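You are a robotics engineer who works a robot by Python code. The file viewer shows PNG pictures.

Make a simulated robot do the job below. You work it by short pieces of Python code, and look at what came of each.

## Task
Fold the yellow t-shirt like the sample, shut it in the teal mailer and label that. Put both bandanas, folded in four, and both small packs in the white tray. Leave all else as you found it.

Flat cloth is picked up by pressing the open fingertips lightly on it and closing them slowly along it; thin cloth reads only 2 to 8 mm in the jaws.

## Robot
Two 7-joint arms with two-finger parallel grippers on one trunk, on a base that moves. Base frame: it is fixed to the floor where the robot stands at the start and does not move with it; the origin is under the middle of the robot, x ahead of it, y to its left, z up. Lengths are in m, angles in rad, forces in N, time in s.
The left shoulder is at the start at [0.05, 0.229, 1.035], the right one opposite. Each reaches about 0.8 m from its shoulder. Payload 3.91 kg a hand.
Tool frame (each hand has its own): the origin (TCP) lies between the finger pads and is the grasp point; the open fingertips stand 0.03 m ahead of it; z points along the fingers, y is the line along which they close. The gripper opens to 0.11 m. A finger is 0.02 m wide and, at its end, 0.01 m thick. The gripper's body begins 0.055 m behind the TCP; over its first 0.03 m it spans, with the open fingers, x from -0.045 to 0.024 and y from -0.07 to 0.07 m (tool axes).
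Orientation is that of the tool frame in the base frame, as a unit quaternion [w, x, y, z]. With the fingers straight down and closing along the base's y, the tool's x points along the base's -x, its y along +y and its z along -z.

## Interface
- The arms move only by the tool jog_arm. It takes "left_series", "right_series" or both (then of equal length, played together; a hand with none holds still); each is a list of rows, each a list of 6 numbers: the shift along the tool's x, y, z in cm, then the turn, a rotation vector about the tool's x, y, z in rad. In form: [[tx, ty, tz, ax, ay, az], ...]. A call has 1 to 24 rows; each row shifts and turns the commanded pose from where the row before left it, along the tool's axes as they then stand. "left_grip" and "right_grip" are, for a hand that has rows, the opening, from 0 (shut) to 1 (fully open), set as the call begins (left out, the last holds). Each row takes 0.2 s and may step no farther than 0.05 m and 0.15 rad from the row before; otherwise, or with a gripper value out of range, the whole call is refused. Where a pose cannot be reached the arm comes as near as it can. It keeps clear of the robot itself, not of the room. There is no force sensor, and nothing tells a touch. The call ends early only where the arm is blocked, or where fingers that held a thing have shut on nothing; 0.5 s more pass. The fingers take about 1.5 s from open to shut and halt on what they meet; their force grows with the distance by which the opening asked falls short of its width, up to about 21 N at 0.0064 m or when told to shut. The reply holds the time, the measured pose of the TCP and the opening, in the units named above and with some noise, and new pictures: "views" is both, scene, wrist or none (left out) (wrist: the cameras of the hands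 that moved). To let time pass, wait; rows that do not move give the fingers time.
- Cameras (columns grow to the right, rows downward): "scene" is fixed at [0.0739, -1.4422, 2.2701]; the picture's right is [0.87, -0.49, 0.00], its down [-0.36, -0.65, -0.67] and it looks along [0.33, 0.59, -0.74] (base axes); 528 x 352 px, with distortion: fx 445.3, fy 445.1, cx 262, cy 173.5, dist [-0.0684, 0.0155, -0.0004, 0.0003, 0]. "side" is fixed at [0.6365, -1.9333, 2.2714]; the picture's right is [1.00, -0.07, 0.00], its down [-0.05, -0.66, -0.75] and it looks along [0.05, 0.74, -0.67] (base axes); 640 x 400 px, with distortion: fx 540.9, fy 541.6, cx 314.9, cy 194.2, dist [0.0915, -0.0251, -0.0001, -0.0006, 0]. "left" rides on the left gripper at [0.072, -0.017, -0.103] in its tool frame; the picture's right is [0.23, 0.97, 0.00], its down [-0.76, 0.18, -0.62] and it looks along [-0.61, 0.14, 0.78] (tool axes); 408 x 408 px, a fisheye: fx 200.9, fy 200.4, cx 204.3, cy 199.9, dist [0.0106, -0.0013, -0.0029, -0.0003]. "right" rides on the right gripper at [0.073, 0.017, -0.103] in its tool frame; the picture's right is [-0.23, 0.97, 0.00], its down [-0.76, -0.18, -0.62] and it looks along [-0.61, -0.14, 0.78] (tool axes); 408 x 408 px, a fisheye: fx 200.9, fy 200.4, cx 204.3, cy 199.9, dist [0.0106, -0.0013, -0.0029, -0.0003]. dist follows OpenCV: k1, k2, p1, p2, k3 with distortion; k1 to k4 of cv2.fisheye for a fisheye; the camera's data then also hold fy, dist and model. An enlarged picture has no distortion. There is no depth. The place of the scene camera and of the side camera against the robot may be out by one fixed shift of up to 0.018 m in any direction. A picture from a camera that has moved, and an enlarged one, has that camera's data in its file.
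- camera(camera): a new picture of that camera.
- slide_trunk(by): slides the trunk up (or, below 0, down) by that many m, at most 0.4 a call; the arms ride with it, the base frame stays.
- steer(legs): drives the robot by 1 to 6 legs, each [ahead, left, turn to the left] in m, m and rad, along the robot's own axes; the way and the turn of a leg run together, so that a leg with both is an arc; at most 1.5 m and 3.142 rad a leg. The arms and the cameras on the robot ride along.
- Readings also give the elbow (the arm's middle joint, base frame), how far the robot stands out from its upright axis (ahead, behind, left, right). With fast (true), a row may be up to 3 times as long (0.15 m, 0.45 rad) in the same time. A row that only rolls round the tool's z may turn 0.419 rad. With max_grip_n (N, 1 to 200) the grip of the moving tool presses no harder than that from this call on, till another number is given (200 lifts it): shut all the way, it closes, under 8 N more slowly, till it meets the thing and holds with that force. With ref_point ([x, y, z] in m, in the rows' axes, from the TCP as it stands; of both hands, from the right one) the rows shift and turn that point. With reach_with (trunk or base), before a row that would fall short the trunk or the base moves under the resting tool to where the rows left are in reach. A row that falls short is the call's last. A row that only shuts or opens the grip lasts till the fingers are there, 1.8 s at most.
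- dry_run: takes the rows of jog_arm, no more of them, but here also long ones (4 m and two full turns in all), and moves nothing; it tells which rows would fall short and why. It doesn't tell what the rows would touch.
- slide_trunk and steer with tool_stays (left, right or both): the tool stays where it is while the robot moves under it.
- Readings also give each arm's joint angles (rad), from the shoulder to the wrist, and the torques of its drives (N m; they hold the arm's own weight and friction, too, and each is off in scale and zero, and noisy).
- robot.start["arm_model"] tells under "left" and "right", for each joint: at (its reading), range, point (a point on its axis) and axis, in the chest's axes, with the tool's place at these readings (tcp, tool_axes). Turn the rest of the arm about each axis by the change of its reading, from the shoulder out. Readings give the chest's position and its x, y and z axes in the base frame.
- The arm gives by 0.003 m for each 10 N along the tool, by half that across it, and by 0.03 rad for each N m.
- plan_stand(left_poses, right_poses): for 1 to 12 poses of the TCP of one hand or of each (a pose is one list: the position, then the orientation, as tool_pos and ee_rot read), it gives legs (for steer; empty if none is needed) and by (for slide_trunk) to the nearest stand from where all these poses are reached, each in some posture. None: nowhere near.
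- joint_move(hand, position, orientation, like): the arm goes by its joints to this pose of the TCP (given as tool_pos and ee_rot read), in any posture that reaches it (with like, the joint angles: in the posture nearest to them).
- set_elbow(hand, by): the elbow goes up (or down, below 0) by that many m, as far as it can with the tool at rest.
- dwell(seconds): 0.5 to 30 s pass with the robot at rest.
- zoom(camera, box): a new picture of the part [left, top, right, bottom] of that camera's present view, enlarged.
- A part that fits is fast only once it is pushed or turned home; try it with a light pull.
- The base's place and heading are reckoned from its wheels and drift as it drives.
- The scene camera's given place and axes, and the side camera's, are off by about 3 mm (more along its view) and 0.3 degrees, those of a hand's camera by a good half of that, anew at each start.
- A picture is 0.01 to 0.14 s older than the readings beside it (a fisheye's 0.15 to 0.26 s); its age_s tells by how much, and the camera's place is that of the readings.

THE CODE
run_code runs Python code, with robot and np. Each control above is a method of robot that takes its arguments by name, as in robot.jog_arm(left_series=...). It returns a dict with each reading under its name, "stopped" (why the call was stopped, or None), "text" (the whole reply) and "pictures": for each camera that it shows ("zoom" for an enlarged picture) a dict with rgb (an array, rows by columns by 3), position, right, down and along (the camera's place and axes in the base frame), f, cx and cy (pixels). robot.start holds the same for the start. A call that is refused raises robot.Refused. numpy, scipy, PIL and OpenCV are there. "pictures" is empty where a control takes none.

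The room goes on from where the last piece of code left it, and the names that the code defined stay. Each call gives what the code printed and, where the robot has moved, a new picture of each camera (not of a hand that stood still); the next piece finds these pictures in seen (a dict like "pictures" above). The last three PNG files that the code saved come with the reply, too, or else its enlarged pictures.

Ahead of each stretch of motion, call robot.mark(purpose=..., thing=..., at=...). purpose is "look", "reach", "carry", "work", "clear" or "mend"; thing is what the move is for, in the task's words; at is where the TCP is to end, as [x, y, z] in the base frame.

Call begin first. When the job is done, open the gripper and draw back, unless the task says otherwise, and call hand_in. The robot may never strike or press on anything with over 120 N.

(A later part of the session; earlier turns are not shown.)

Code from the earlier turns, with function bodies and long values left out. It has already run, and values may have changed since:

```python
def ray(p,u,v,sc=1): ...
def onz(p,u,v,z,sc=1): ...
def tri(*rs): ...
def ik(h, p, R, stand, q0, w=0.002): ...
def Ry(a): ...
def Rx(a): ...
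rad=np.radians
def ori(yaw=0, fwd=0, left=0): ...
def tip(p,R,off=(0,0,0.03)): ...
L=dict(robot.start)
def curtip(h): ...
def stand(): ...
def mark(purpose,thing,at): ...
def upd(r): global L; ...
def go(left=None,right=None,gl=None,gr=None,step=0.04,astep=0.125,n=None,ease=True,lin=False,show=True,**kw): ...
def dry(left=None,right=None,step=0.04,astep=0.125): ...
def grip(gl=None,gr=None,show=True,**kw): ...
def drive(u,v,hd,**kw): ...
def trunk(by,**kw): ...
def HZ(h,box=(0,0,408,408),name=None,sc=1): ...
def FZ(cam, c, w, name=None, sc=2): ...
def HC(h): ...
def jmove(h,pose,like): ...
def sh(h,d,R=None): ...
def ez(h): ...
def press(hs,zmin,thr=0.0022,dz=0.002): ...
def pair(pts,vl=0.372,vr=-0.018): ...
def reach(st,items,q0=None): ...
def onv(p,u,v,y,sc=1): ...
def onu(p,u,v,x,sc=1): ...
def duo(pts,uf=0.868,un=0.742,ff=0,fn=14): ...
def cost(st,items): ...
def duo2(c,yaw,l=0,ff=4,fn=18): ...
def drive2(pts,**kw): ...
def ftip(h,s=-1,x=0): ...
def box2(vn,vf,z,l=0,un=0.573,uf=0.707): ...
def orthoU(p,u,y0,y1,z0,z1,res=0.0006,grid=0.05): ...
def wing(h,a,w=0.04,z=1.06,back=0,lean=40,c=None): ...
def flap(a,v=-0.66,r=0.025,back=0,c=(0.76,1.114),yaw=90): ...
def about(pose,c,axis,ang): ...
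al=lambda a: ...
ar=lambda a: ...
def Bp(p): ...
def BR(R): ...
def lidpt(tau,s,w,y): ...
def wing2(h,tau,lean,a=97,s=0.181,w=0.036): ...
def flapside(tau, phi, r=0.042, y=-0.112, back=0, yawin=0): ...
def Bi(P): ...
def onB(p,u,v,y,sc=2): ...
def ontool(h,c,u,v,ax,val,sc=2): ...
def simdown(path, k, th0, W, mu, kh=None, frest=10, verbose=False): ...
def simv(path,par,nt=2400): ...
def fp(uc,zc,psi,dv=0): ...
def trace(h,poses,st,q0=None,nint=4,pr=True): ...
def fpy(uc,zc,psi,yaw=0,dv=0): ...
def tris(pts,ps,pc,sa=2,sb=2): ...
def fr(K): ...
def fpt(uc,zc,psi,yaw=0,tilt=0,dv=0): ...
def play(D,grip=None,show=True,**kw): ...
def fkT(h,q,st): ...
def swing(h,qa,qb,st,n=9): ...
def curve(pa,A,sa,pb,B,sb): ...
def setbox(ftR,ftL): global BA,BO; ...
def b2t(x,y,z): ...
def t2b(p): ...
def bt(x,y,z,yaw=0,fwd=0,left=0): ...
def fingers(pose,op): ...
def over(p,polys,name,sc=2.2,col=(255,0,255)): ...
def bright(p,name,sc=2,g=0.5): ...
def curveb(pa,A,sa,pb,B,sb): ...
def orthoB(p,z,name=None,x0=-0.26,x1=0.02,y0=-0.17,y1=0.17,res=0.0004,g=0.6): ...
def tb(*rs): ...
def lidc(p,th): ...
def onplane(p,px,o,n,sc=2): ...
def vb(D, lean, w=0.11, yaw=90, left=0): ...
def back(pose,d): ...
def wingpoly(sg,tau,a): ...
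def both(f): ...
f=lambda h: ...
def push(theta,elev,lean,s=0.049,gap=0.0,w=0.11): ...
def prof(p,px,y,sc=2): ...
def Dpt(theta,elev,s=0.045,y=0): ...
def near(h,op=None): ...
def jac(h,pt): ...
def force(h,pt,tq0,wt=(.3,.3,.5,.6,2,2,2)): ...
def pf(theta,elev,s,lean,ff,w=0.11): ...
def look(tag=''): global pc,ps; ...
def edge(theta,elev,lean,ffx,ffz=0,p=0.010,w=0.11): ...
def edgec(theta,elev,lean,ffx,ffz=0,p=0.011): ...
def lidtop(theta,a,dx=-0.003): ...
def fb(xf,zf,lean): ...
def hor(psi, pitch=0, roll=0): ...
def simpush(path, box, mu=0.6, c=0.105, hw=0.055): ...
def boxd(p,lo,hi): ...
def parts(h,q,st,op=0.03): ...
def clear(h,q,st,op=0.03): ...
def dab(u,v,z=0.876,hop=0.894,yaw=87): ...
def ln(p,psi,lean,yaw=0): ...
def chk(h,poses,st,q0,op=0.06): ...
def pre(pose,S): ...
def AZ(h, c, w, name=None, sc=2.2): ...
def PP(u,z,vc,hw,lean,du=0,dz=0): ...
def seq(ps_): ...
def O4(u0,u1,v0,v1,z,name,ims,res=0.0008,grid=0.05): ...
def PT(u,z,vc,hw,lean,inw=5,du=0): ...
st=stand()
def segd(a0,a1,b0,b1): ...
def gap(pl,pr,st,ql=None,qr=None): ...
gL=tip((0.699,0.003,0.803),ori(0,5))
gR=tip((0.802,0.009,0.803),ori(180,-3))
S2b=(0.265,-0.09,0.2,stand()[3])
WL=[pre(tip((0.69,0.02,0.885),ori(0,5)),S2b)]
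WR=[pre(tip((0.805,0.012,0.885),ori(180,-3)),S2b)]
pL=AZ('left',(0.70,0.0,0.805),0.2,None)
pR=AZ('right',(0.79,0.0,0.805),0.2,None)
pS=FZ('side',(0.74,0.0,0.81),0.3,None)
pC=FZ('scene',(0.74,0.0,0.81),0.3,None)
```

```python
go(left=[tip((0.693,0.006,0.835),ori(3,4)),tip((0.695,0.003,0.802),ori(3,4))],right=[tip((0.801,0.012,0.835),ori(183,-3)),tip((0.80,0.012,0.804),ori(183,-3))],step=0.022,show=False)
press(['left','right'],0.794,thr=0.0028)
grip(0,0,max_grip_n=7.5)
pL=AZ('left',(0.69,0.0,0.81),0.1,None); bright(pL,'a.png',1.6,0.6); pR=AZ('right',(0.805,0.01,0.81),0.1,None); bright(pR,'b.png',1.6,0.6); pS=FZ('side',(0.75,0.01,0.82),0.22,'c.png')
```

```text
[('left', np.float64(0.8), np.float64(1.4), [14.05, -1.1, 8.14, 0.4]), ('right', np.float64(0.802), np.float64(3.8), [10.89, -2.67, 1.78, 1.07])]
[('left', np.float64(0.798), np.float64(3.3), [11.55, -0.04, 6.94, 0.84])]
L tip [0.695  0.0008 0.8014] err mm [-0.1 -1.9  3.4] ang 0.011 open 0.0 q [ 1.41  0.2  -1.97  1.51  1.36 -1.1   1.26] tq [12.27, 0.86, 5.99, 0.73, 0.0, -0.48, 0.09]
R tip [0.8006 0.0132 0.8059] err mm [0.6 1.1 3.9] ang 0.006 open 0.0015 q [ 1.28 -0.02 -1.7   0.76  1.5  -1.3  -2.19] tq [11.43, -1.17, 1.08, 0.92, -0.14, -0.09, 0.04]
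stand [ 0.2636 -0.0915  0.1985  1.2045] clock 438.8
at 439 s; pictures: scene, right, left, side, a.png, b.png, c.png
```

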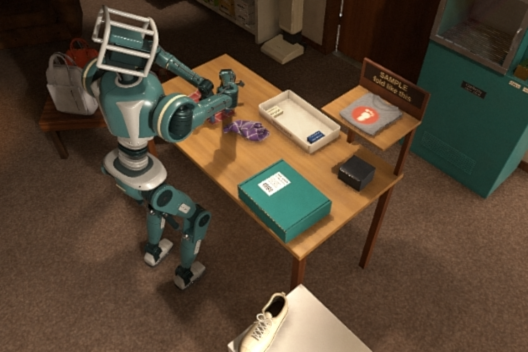

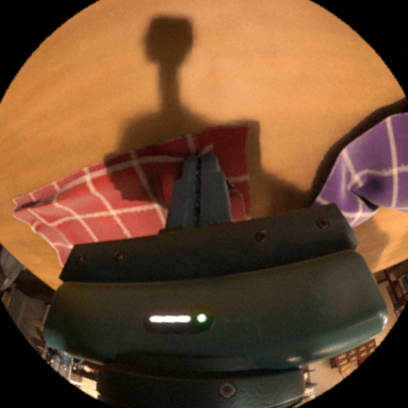

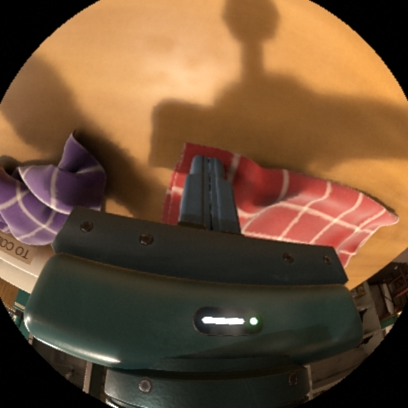

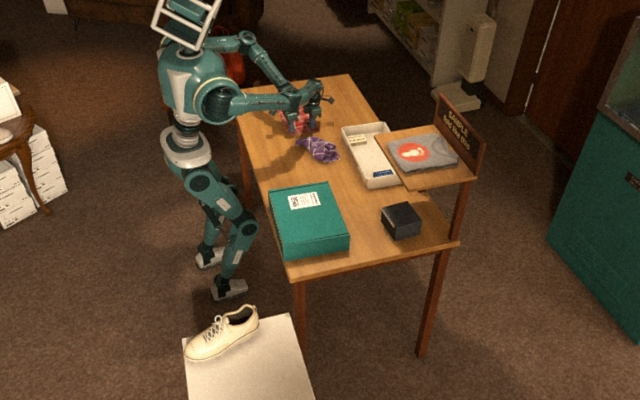

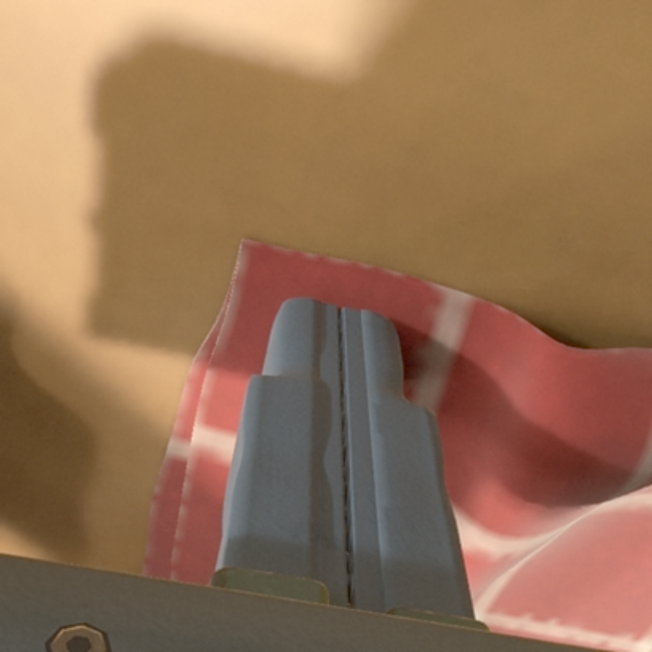

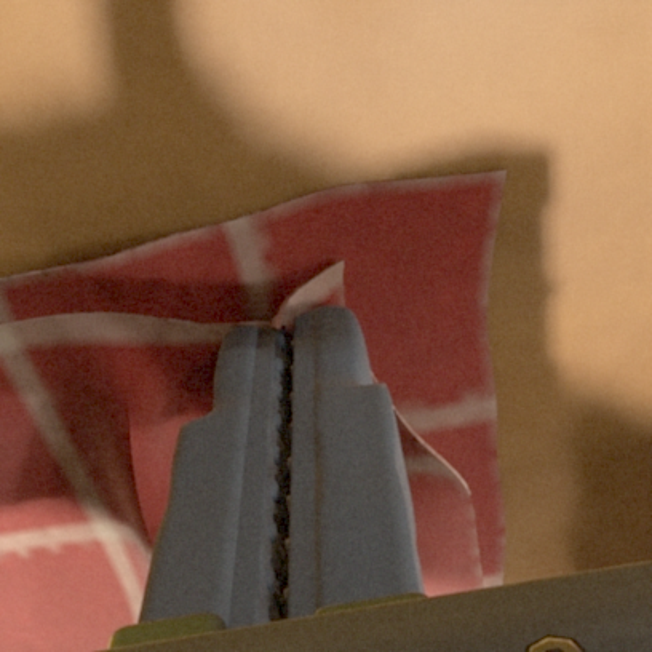

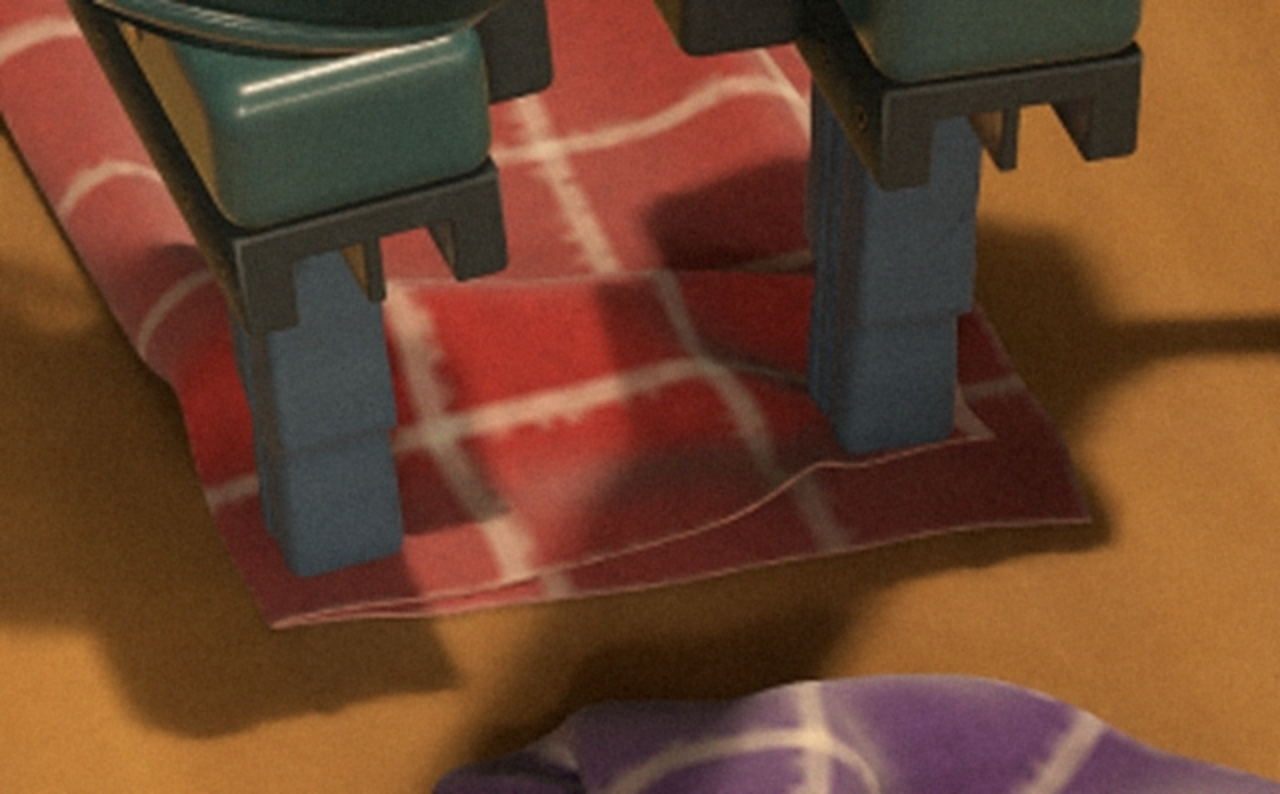

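```python
mark('mend','red bandana',(0.795,0.115,0.87))
go(left=[sh('left',(0,-0.008,0.0015))],right=[sh('right',(0,-0.008,0.0015))],gl=0.032,gr=0.032,n=3,ease=False,max_grip_n=200,show=False)
a,b=curtip('left'),curtip('right')
go(left=[tip((a[0],a[1],0.835),ori(3,4))],right=[tip((b[0],b[1],0.835),ori(183,-3))],step=0.025,show=False)
WL=[tip((0.693,0.05,0.853),ori(3,4)),tip((0.692,0.115,0.85),ori(3,4))]; WR=[tip((0.797,0.055,0.853),ori(183,-2)),tip((0.794,0.12,0.85),ori(183,-2))]
gap(WL[1],WR[1],stand()); gap(tip((0.692,0.115,0.80),ori(3,4)),tip((0.794,0.12,0.80),ori(183,-2)),stand())
r=dry(left=WL,right=WR)
```

```text
ql [ 1.53  0.53 -1.96  1.7   1.41 -1.14  1.08] 0.0000 qr [ 1.31 -0.36 -1.58  0.38  1.42 -1.34 -2.24] 0.0173 fore-fore 0.095 Lneck-Rfore 0.095 Rneck-Lfore 0.111
ql [ 1.44  0.49 -2.    1.62  1.35 -1.05  1.08] 0.0000 qr [ 1.22 -0.36 -1.58  0.35  1.36 -1.24 -2.26] 0.0261 fore-fore 0.094 Lneck-Rfore 0.094 Rneck-Lfore 0.105
rows 5 right hand would fall short: row 4, 5 (row 4: joint 2 at its end (1 is at the shoulder); short by 0.009 m and 0.0 rad; no clear posture reaches the last pose from here; it does with the base 0.0 m ahead and 0.1 to the left and the trunk moved by -0.15; with reach_with the robot looks for a place from which the rows are in reach)
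at 441 s; pictures: scene, right, left, side
```

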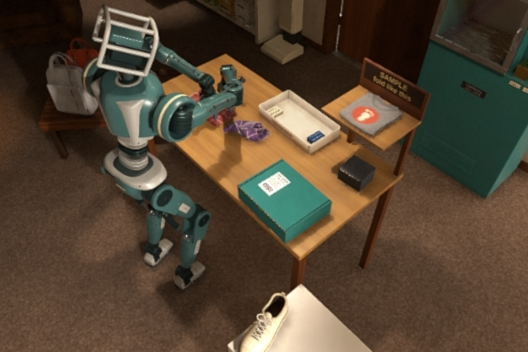

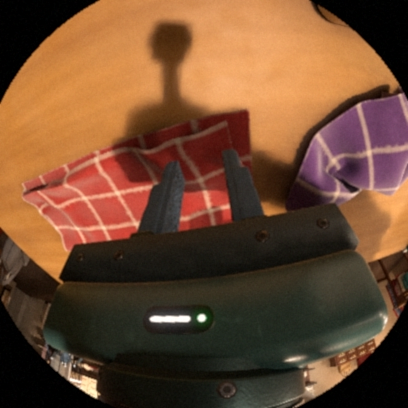

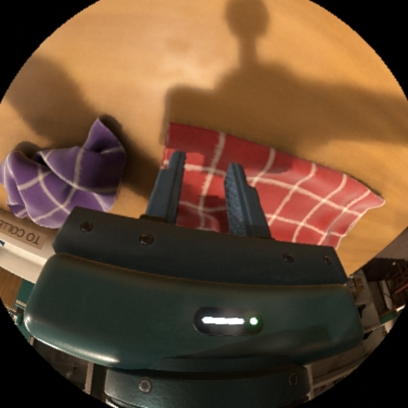

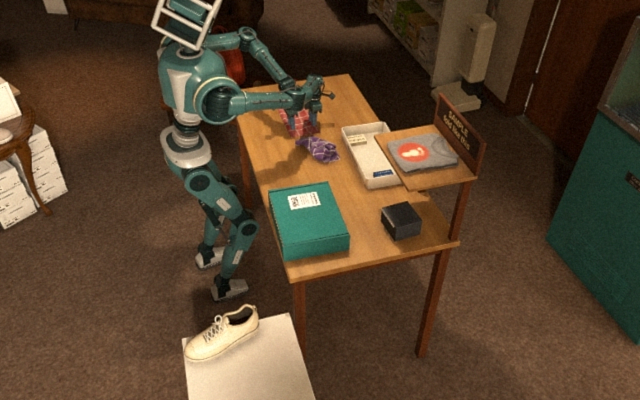

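```python
go(left=[tip((0.69,0.005,0.86),ori(3,4))],right=[tip((0.796,0.01,0.86),ori(183,-3))],gl=0.09,gr=0.09,show=False)
s=stand(); drive(s[0],s[1]+0.11,s[2])
pL=AZ('left',(0.71,0.115,0.805),0.34,None); pR=AZ('right',(0.78,0.115,0.805),0.34,None); pS=FZ('side',(0.74,0.11,0.81),0.4,'b.png'); pC=FZ('scene',(0.74,0.11,0.81),0.4,None)
O4(0.63,0.86,-0.06,0.30,0.804,'a.png',[pS,pC,pL,pR],res=0.00055,grid=0.02)
```

```text
L tip [0.6905 0.1134 0.8598] err mm [0. 0. 0.] ang 0.000 open 0.0896 q [ 1.51  0.25 -1.9   1.63  1.42 -1.2   1.28] tq [15.07, -0.14, 9.15, 1.21, -0.06, -0.04, -0.01]
R tip [0.7963 0.1188 0.8599] err mm [0. 0. 0.] ang 0.000 open 0.0896 q [ 1.38  0.06 -1.69  0.96  1.53 -1.38 -2.1 ] tq [15.28, -1.71, 3.65, 1.37, 0.05, -0.03, 0.03]
stand [0.2707 0.017  0.1975 1.2058] clock 443.8
at 444 s; pictures: scene, right, left, side, b.png, a.png
```

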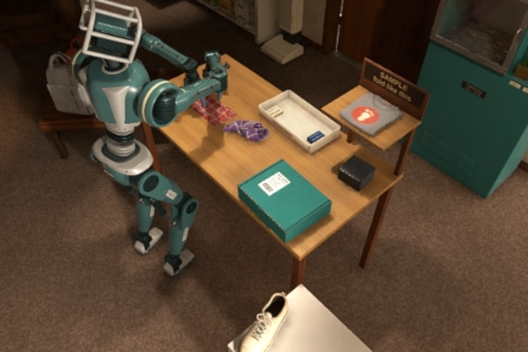

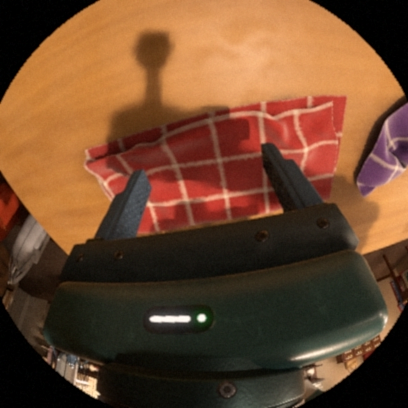

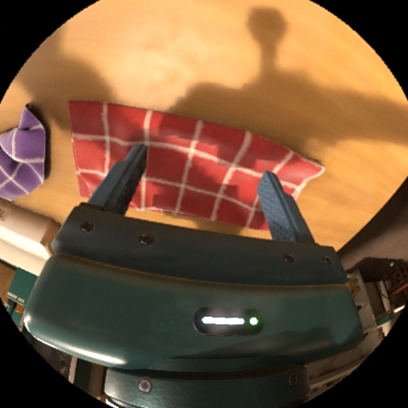

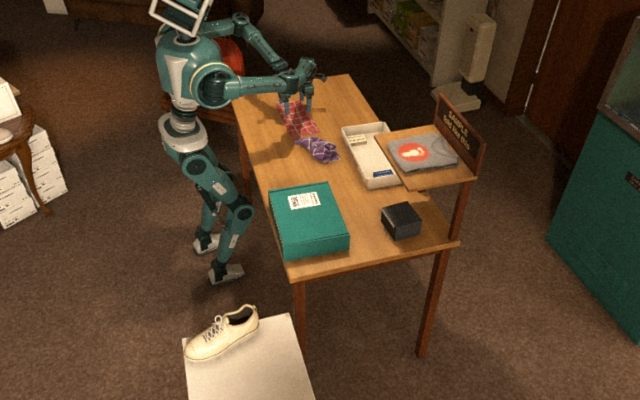

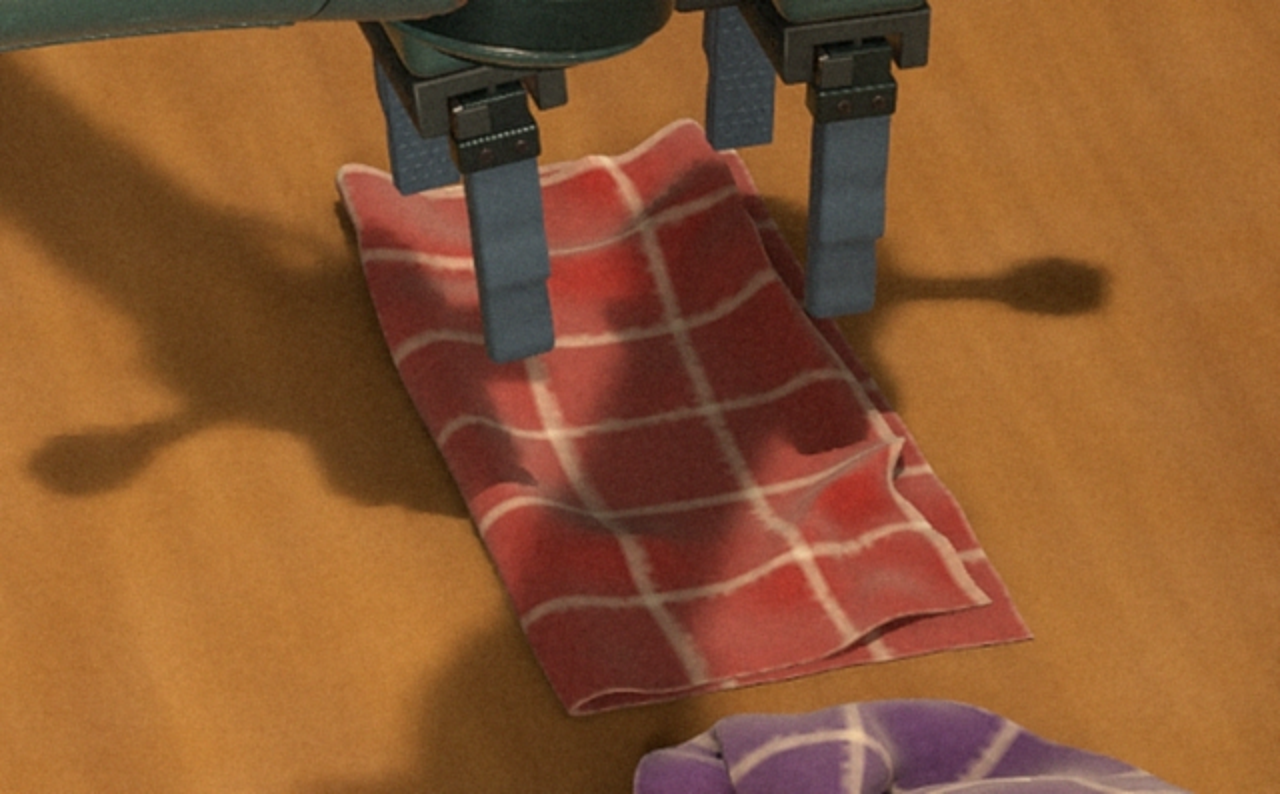

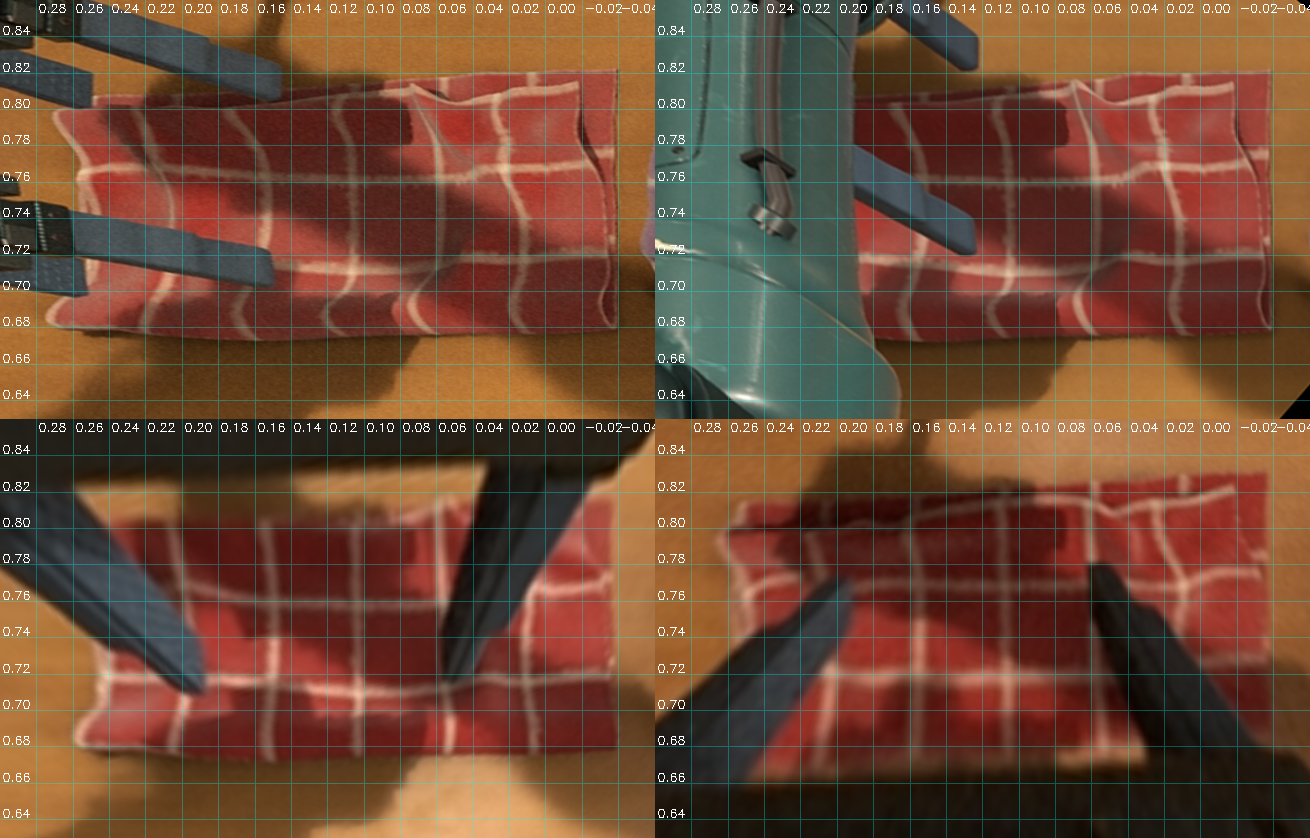

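```python
mark('work','red bandana',(0.797,0.108,0.83))
go(left=[tip((0.695,0.104,0.801),ori(2,4))],right=[tip((0.797,0.108,0.804),ori(182,-3))],step=0.022,show=False)
press(['left','right'],0.793,thr=0.0034)
grip(0,0,max_grip_n=7.5)
pL=AZ('left',(0.69,0.105,0.81),0.16,None); bright(pL,'a.png',1.6,0.6); pR=AZ('right',(0.805,0.108,0.81),0.16,None); bright(pR,'b.png',1.6,0.6); pS=FZ('side',(0.75,0.10,0.82),0.3,'c.png')
```

```text
[('left', np.float64(0.799), np.float64(2.2), [12.55, -0.16, 7.5, 1.04]), ('right', np.float64(0.802), np.float64(3.7), [11.5, -1.21, 1.3, 1.55])]
[('left', np.float64(0.797), np.float64(4.0), [10.5, -0.88, 6.02, 0.71])]
L tip [0.6949 0.104  0.8011] err mm [-0.1  0.1  4.1] ang 0.003 open 0.0174 q [ 1.4   0.18 -1.95  1.5   1.35 -1.12  1.25] tq [11.7, -0.36, 5.82, 0.92, 0.11, -0.41, -0.03]
R tip [0.7977 0.1091 0.8057] err mm [0.5 1.1 3.7] ang 0.007 open 0.0189 q [ 1.28  0.04 -1.69  0.86  1.47 -1.3  -2.14] tq [11.31, -1.22, 1.57, 0.98, -0.14, -0.15, 0.08]
stand [0.2708 0.0173 0.1975 1.2059] clock 451.9
at 452 s; pictures: scene, right, left, side, a.png, b.png, c.png
```

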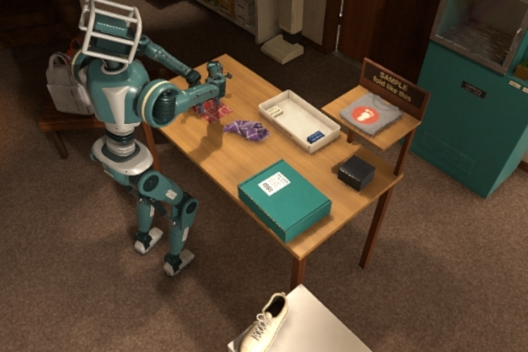

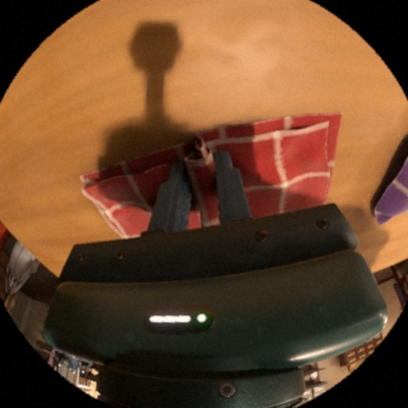

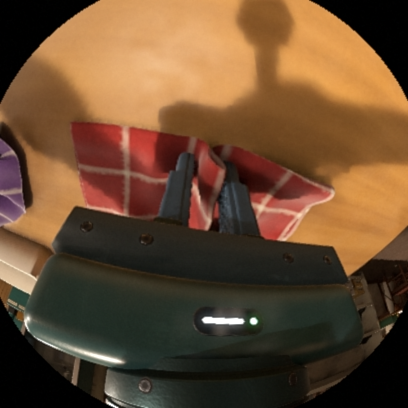

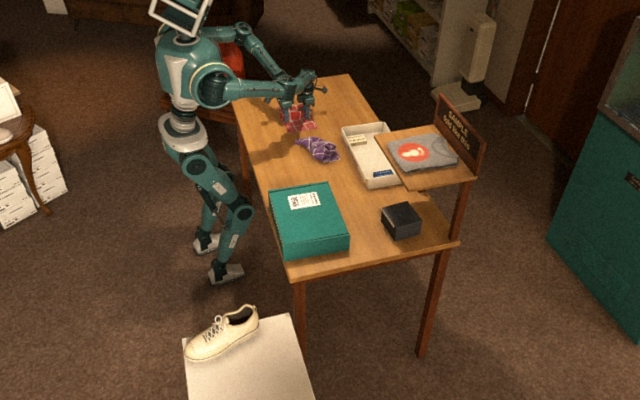

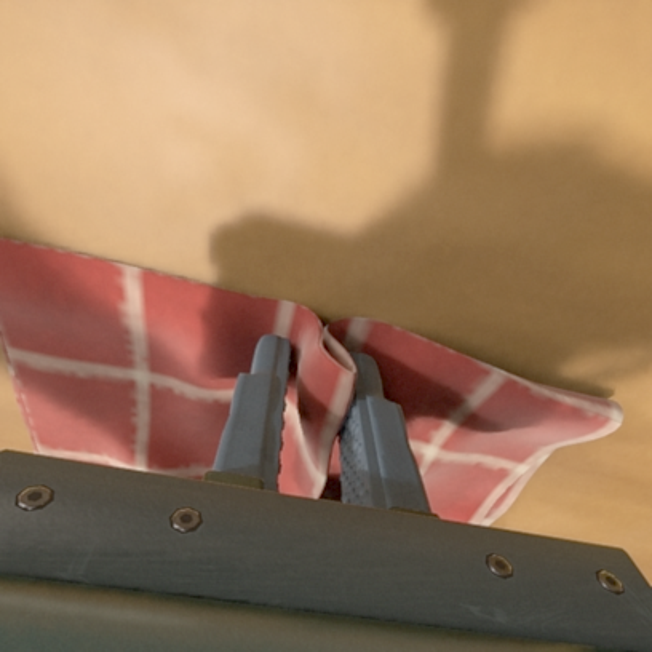

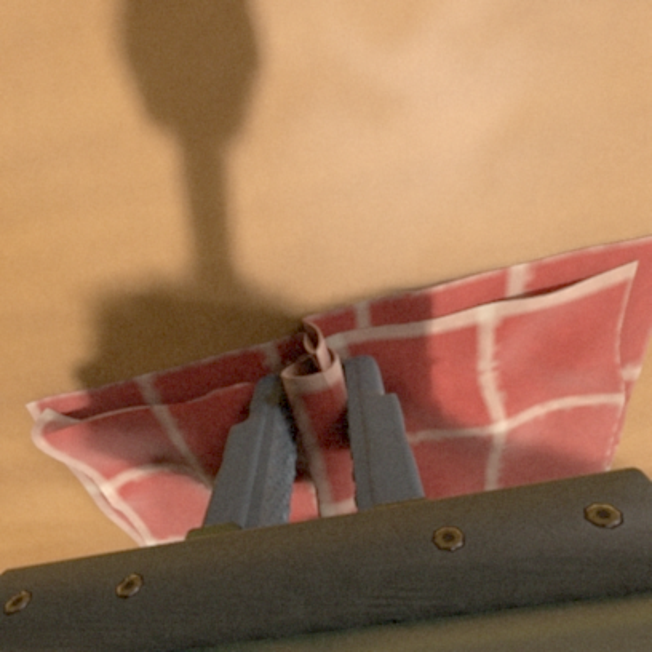

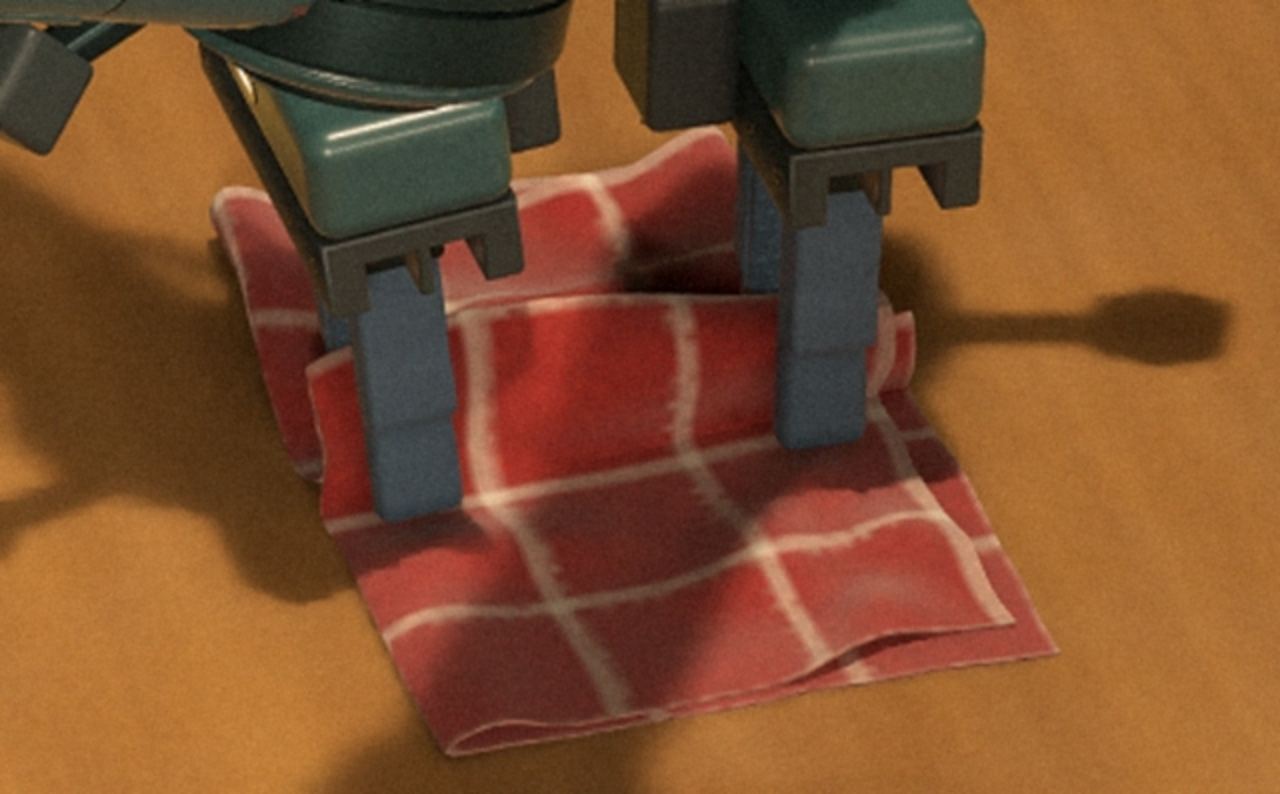

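```python
go(left=[sh('left',(0,0,0.004))],right=[sh('right',(0,0,0.004))],gl=0,gr=0,n=5,ease=False,max_grip_n=200)
if max(L['left_opening'],L['right_opening'])<0.012 and min(L['left_opening'],L['right_opening'])>0.002:
    go(left=[tip((0.695,0.104,0.93),ori(2,4))],right=[tip((0.797,0.108,0.933),ori(182,-3))],step=0.025)
    pL=AZ('left',(0.69,0.105,0.88),0.2,None); bright(pL,'a.png',1.6,0.6); pR=AZ('right',(0.805,0.108,0.88),0.2,None); bright(pR,'b.png',1.6,0.6); pS=FZ('side',(0.75,0.10,0.87),0.3,'c.png')
```

```text
L tip [0.6956 0.1044 0.8013] err mm [0.6 0.5 0.3] ang 0.005 open 0.0031 q [ 1.4   0.18 -1.95  1.5   1.35 -1.12  1.25] tq [15.19, -0.13, 8.27, 2.01, -0.1, -0.18, 0.06]
R tip [0.7976 0.1083 0.8062] err mm [0.5 0.4 0.2] ang 0.005 open 0.0109 q [ 1.28  0.04 -1.69  0.86  1.47 -1.31 -2.13] tq [15.0, -2.43, 2.97, 1.34, 0.01, -0.11, 0.02]
stand [0.2708 0.0173 0.1975 1.206 ] clock 453.5
L tip [0.6951 0.1034 0.9295] err mm [-0.  -0.6 -0.5] ang 0.003 open 0.0031 q [ 1.62  0.25 -1.8   1.67  1.52 -1.32  1.26] tq [15.21, 0.12, 8.56, 0.2, -0.03, 0.0, 0.09]
R tip [0.7973 0.1075 0.9329] err mm [ 0.3 -0.5 -0.1] ang 0.004 open 0.0109 q [ 1.5   0.13 -1.63  1.08  1.59 -1.5  -2.04] tq [15.16, -1.66, 4.15, 1.13, 0.04, -0.03, 0.04]
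stand [0.2708 0.0173 0.1975 1.2055] clock 455.9
at 456 s; pictures: scene, right, left, side, a.png, b.png, c.png
```

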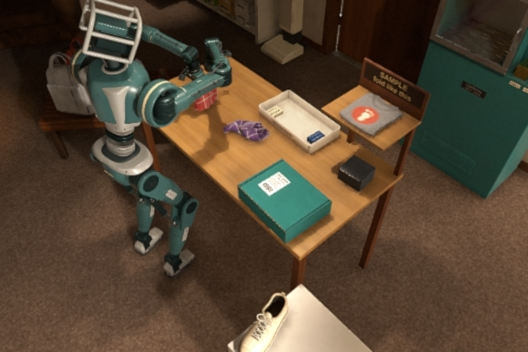

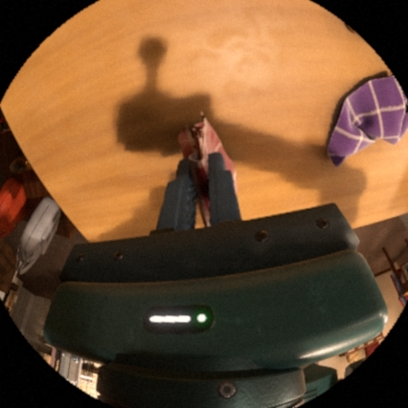

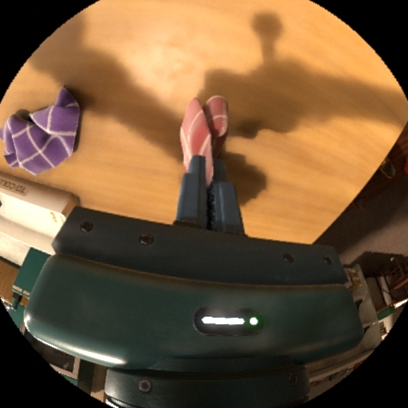

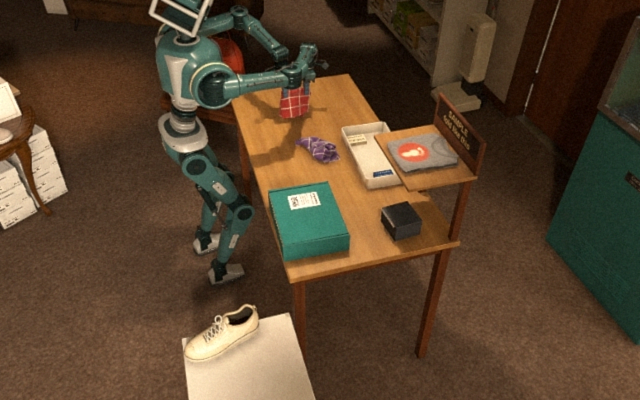

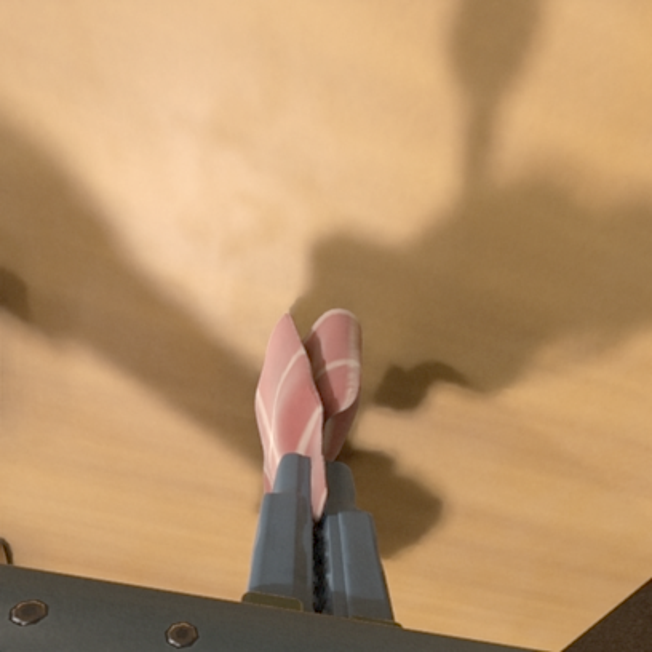

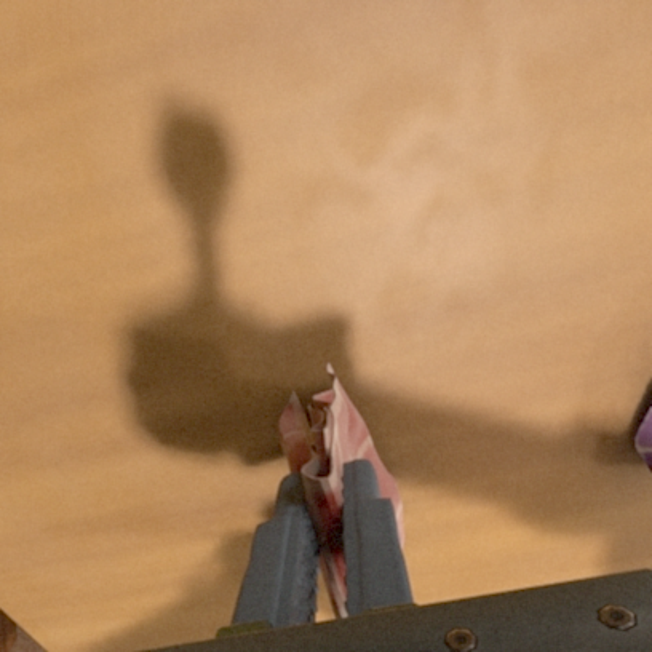

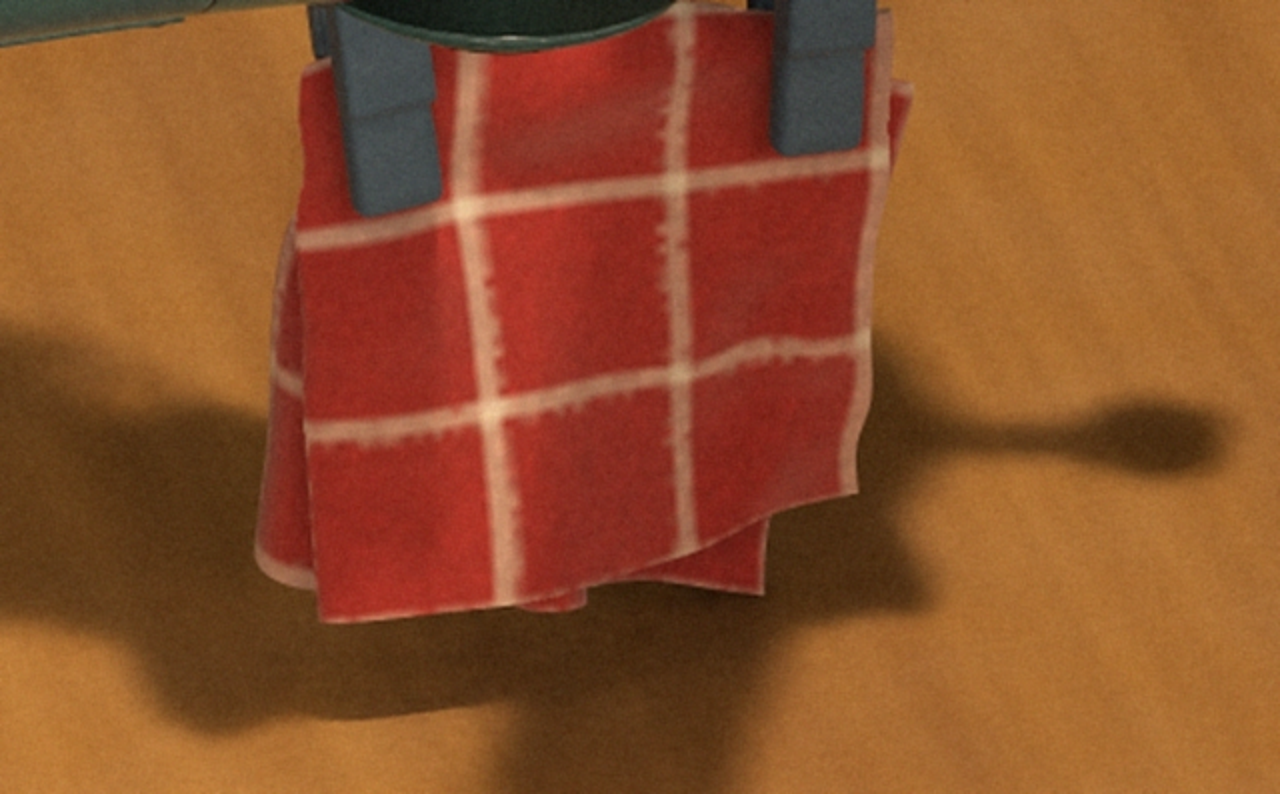

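```python
pC=FZ('scene',(0.75,0.10,0.88),0.25,'a.png'); pR=AZ('right',(0.805,0.108,0.90),0.075,None); bright(pR,'b.png',2.2,0.6); pL=AZ('left',(0.71,0.105,0.87),0.1,None); bright(pL,'c.png',2.2,0.6)
print(L['right_opening'])
```

```text
0.0109
at 456 s; pictures: a.png, b.png, c.png
```

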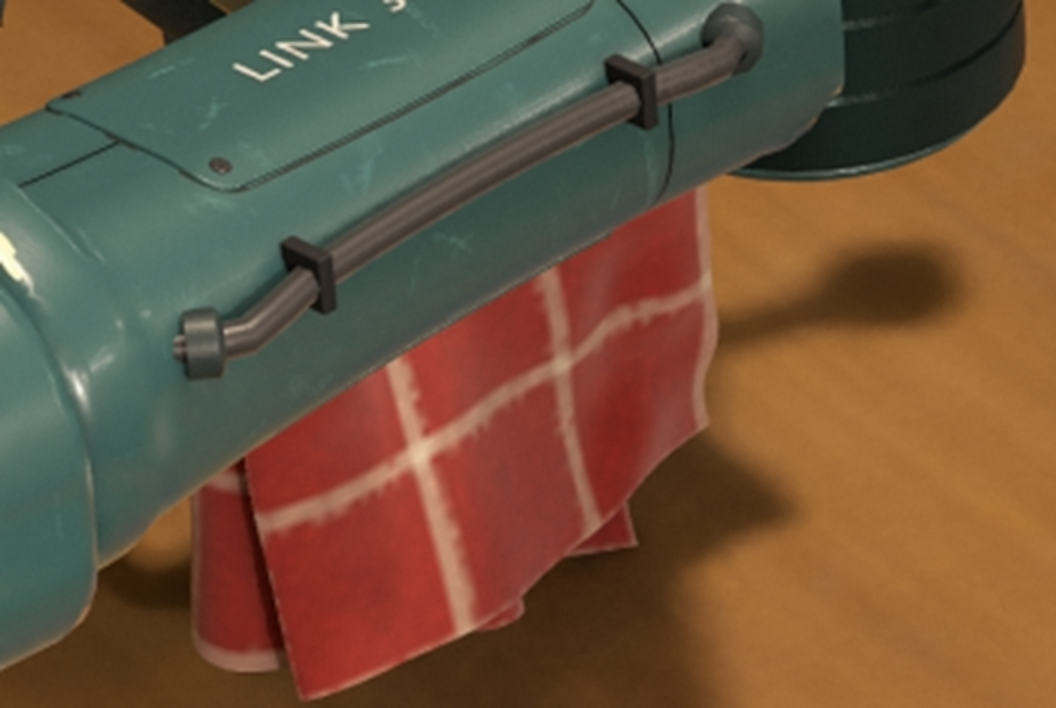

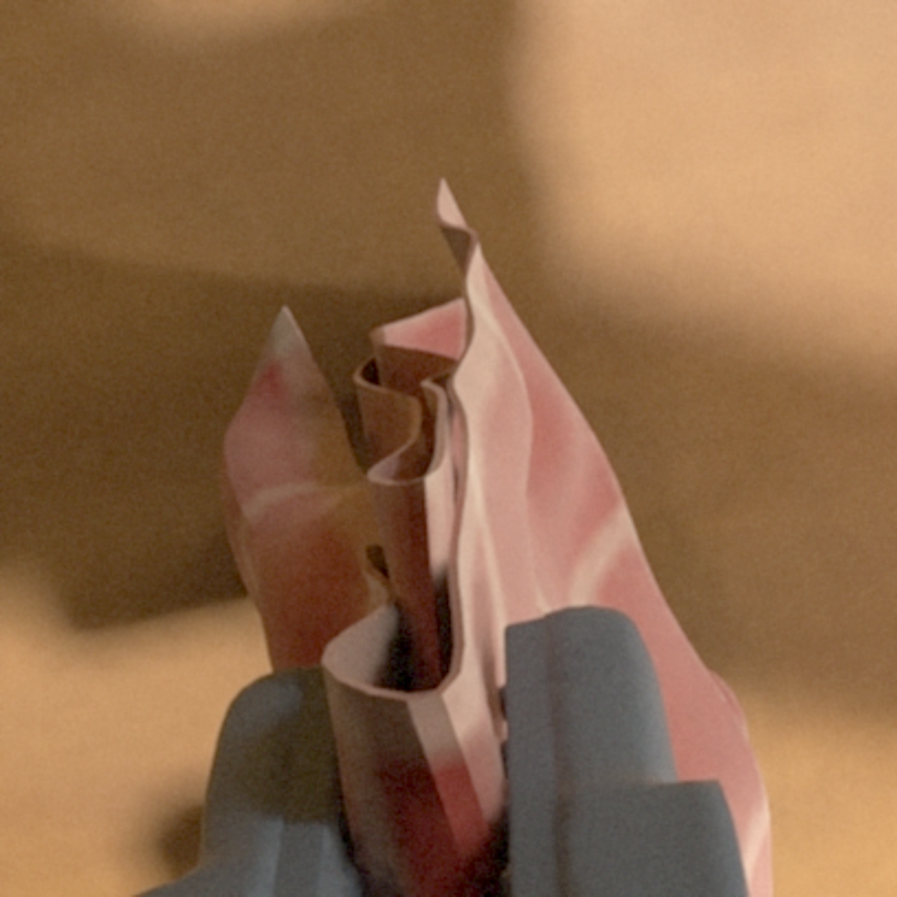

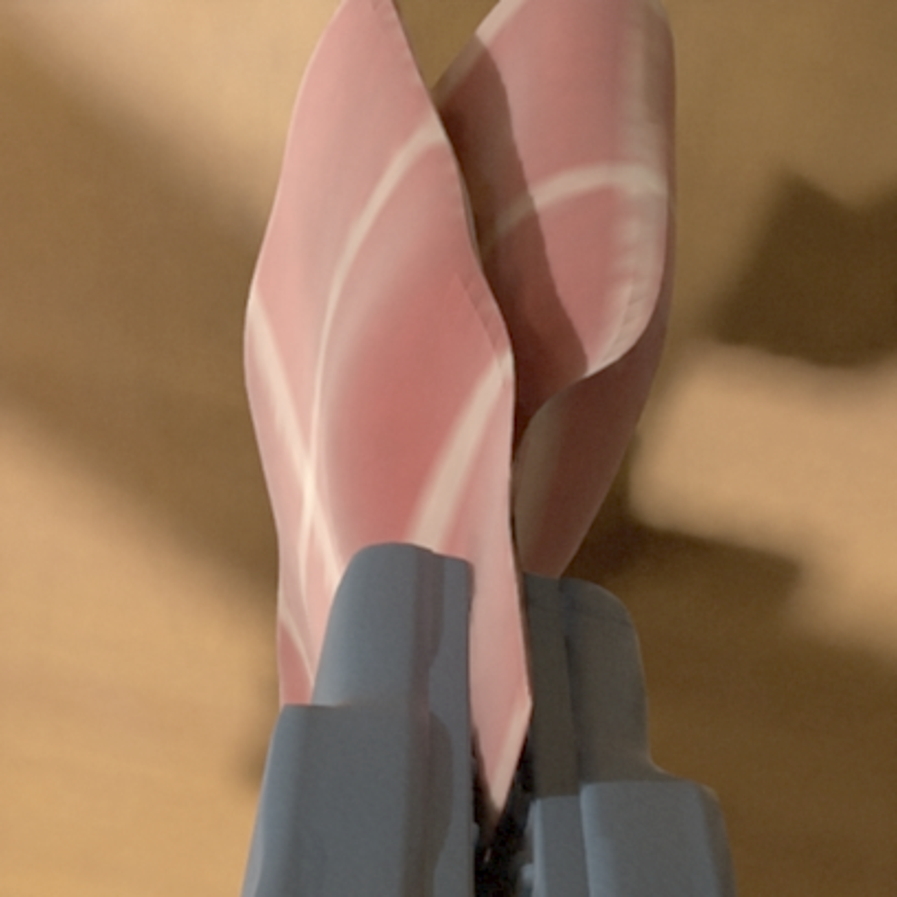

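```python
K=tris({'outer open corner':((857,492),(708,424)),'inner corner':((765,593),(636,545)),'bit':((583,603),(523,612)),'fold corner':((322,621),(303,698)),'other fold corner':((258,560),(197,650))},pS,pC)
print('far outer corner', tri(ray(pR,443,180,2.2),ray(pS,857,492,2)))
print('inner ridge end', tri(ray(pR,400,480,2.2),ray(pS,912,88,2)))
for z in (0.83,0.84,0.85): print(onz(pR,285,306,z,2.2).round(3))
```

```text
outer open corner [0.8042 0.1092 0.8273] 0.0005
inner corner [0.7819 0.1117 0.8011] 0.0009
bit [0.731  0.0853 0.8244] 0.0011
fold corner [0.6695 0.0874 0.8301] 0.0006
other fold corner [0.662  0.1197 0.8281] 0.0003
far outer corner (array([0.8071, 0.1089, 0.8264]), np.float64(0.0028))
inner ridge end (array([0.8197, 0.1093, 0.9335]), np.float64(0.0014))
[0.8   0.129 0.83 ]
[0.804 0.128 0.84 ]
[0.807 0.126 0.85 ]
at 456 s; pictures: none, as the robot has not moved
```

```python
mark('mend','red bandana',(0.70,0.104,1.02))
WL=[tip((0.712,0.104,1.0),ori(2,2))]; WR=[tip((0.794,0.108,0.952),ori(182,-17))]
gap(WL[0],WR[0],stand())
r=dry(left=WL,right=WR)
if 'short' not in r['text']:
    go(left=WL,right=WR,step=0.03)
    pR=AZ('right',(0.80,0.108,0.92),0.1,None); bright(pR,'b.png',2,0.6); pS=FZ('side',(0.75,0.10,0.92),0.32,'c.png'); pC=FZ('scene',(0.75,0.10,0.90),0.3,'a.png')
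```

```text
ql [ 1.72  0.25 -1.7   1.6   1.68 -1.46  1.17] 0.0000 qr [ 1.49  0.01 -1.56  0.75  1.74 -1.69 -2.23] 0.0000 fore-fore 0.126 Lneck-Rfore 0.114 Rneck-Lfore 0.164
rows 2 every row is in reach
L tip [0.7127 0.1033 0.9989] err mm [ 0.8 -0.7 -1.1] ang 0.004 open 0.0031 q [ 1.72  0.23 -1.72  1.57  1.69 -1.45  1.16] tq [16.97, 0.03, 9.82, 0.28, 0.11, -0.09, 0.09]
R tip [0.7938 0.108  0.953 ] err mm [-0.2  0.   1. ] ang 0.004 open 0.0109 q [ 1.49  0.01 -1.56  0.72  1.75 -1.7  -2.26] tq [15.08, -1.21, 2.68, 0.87, 0.02, 0.01, 0.01]
stand [0.2708 0.0173 0.1975 1.206 ] clock 457.3
at 458 s; pictures: scene, right, left, side, b.png, c.png, a.png
```

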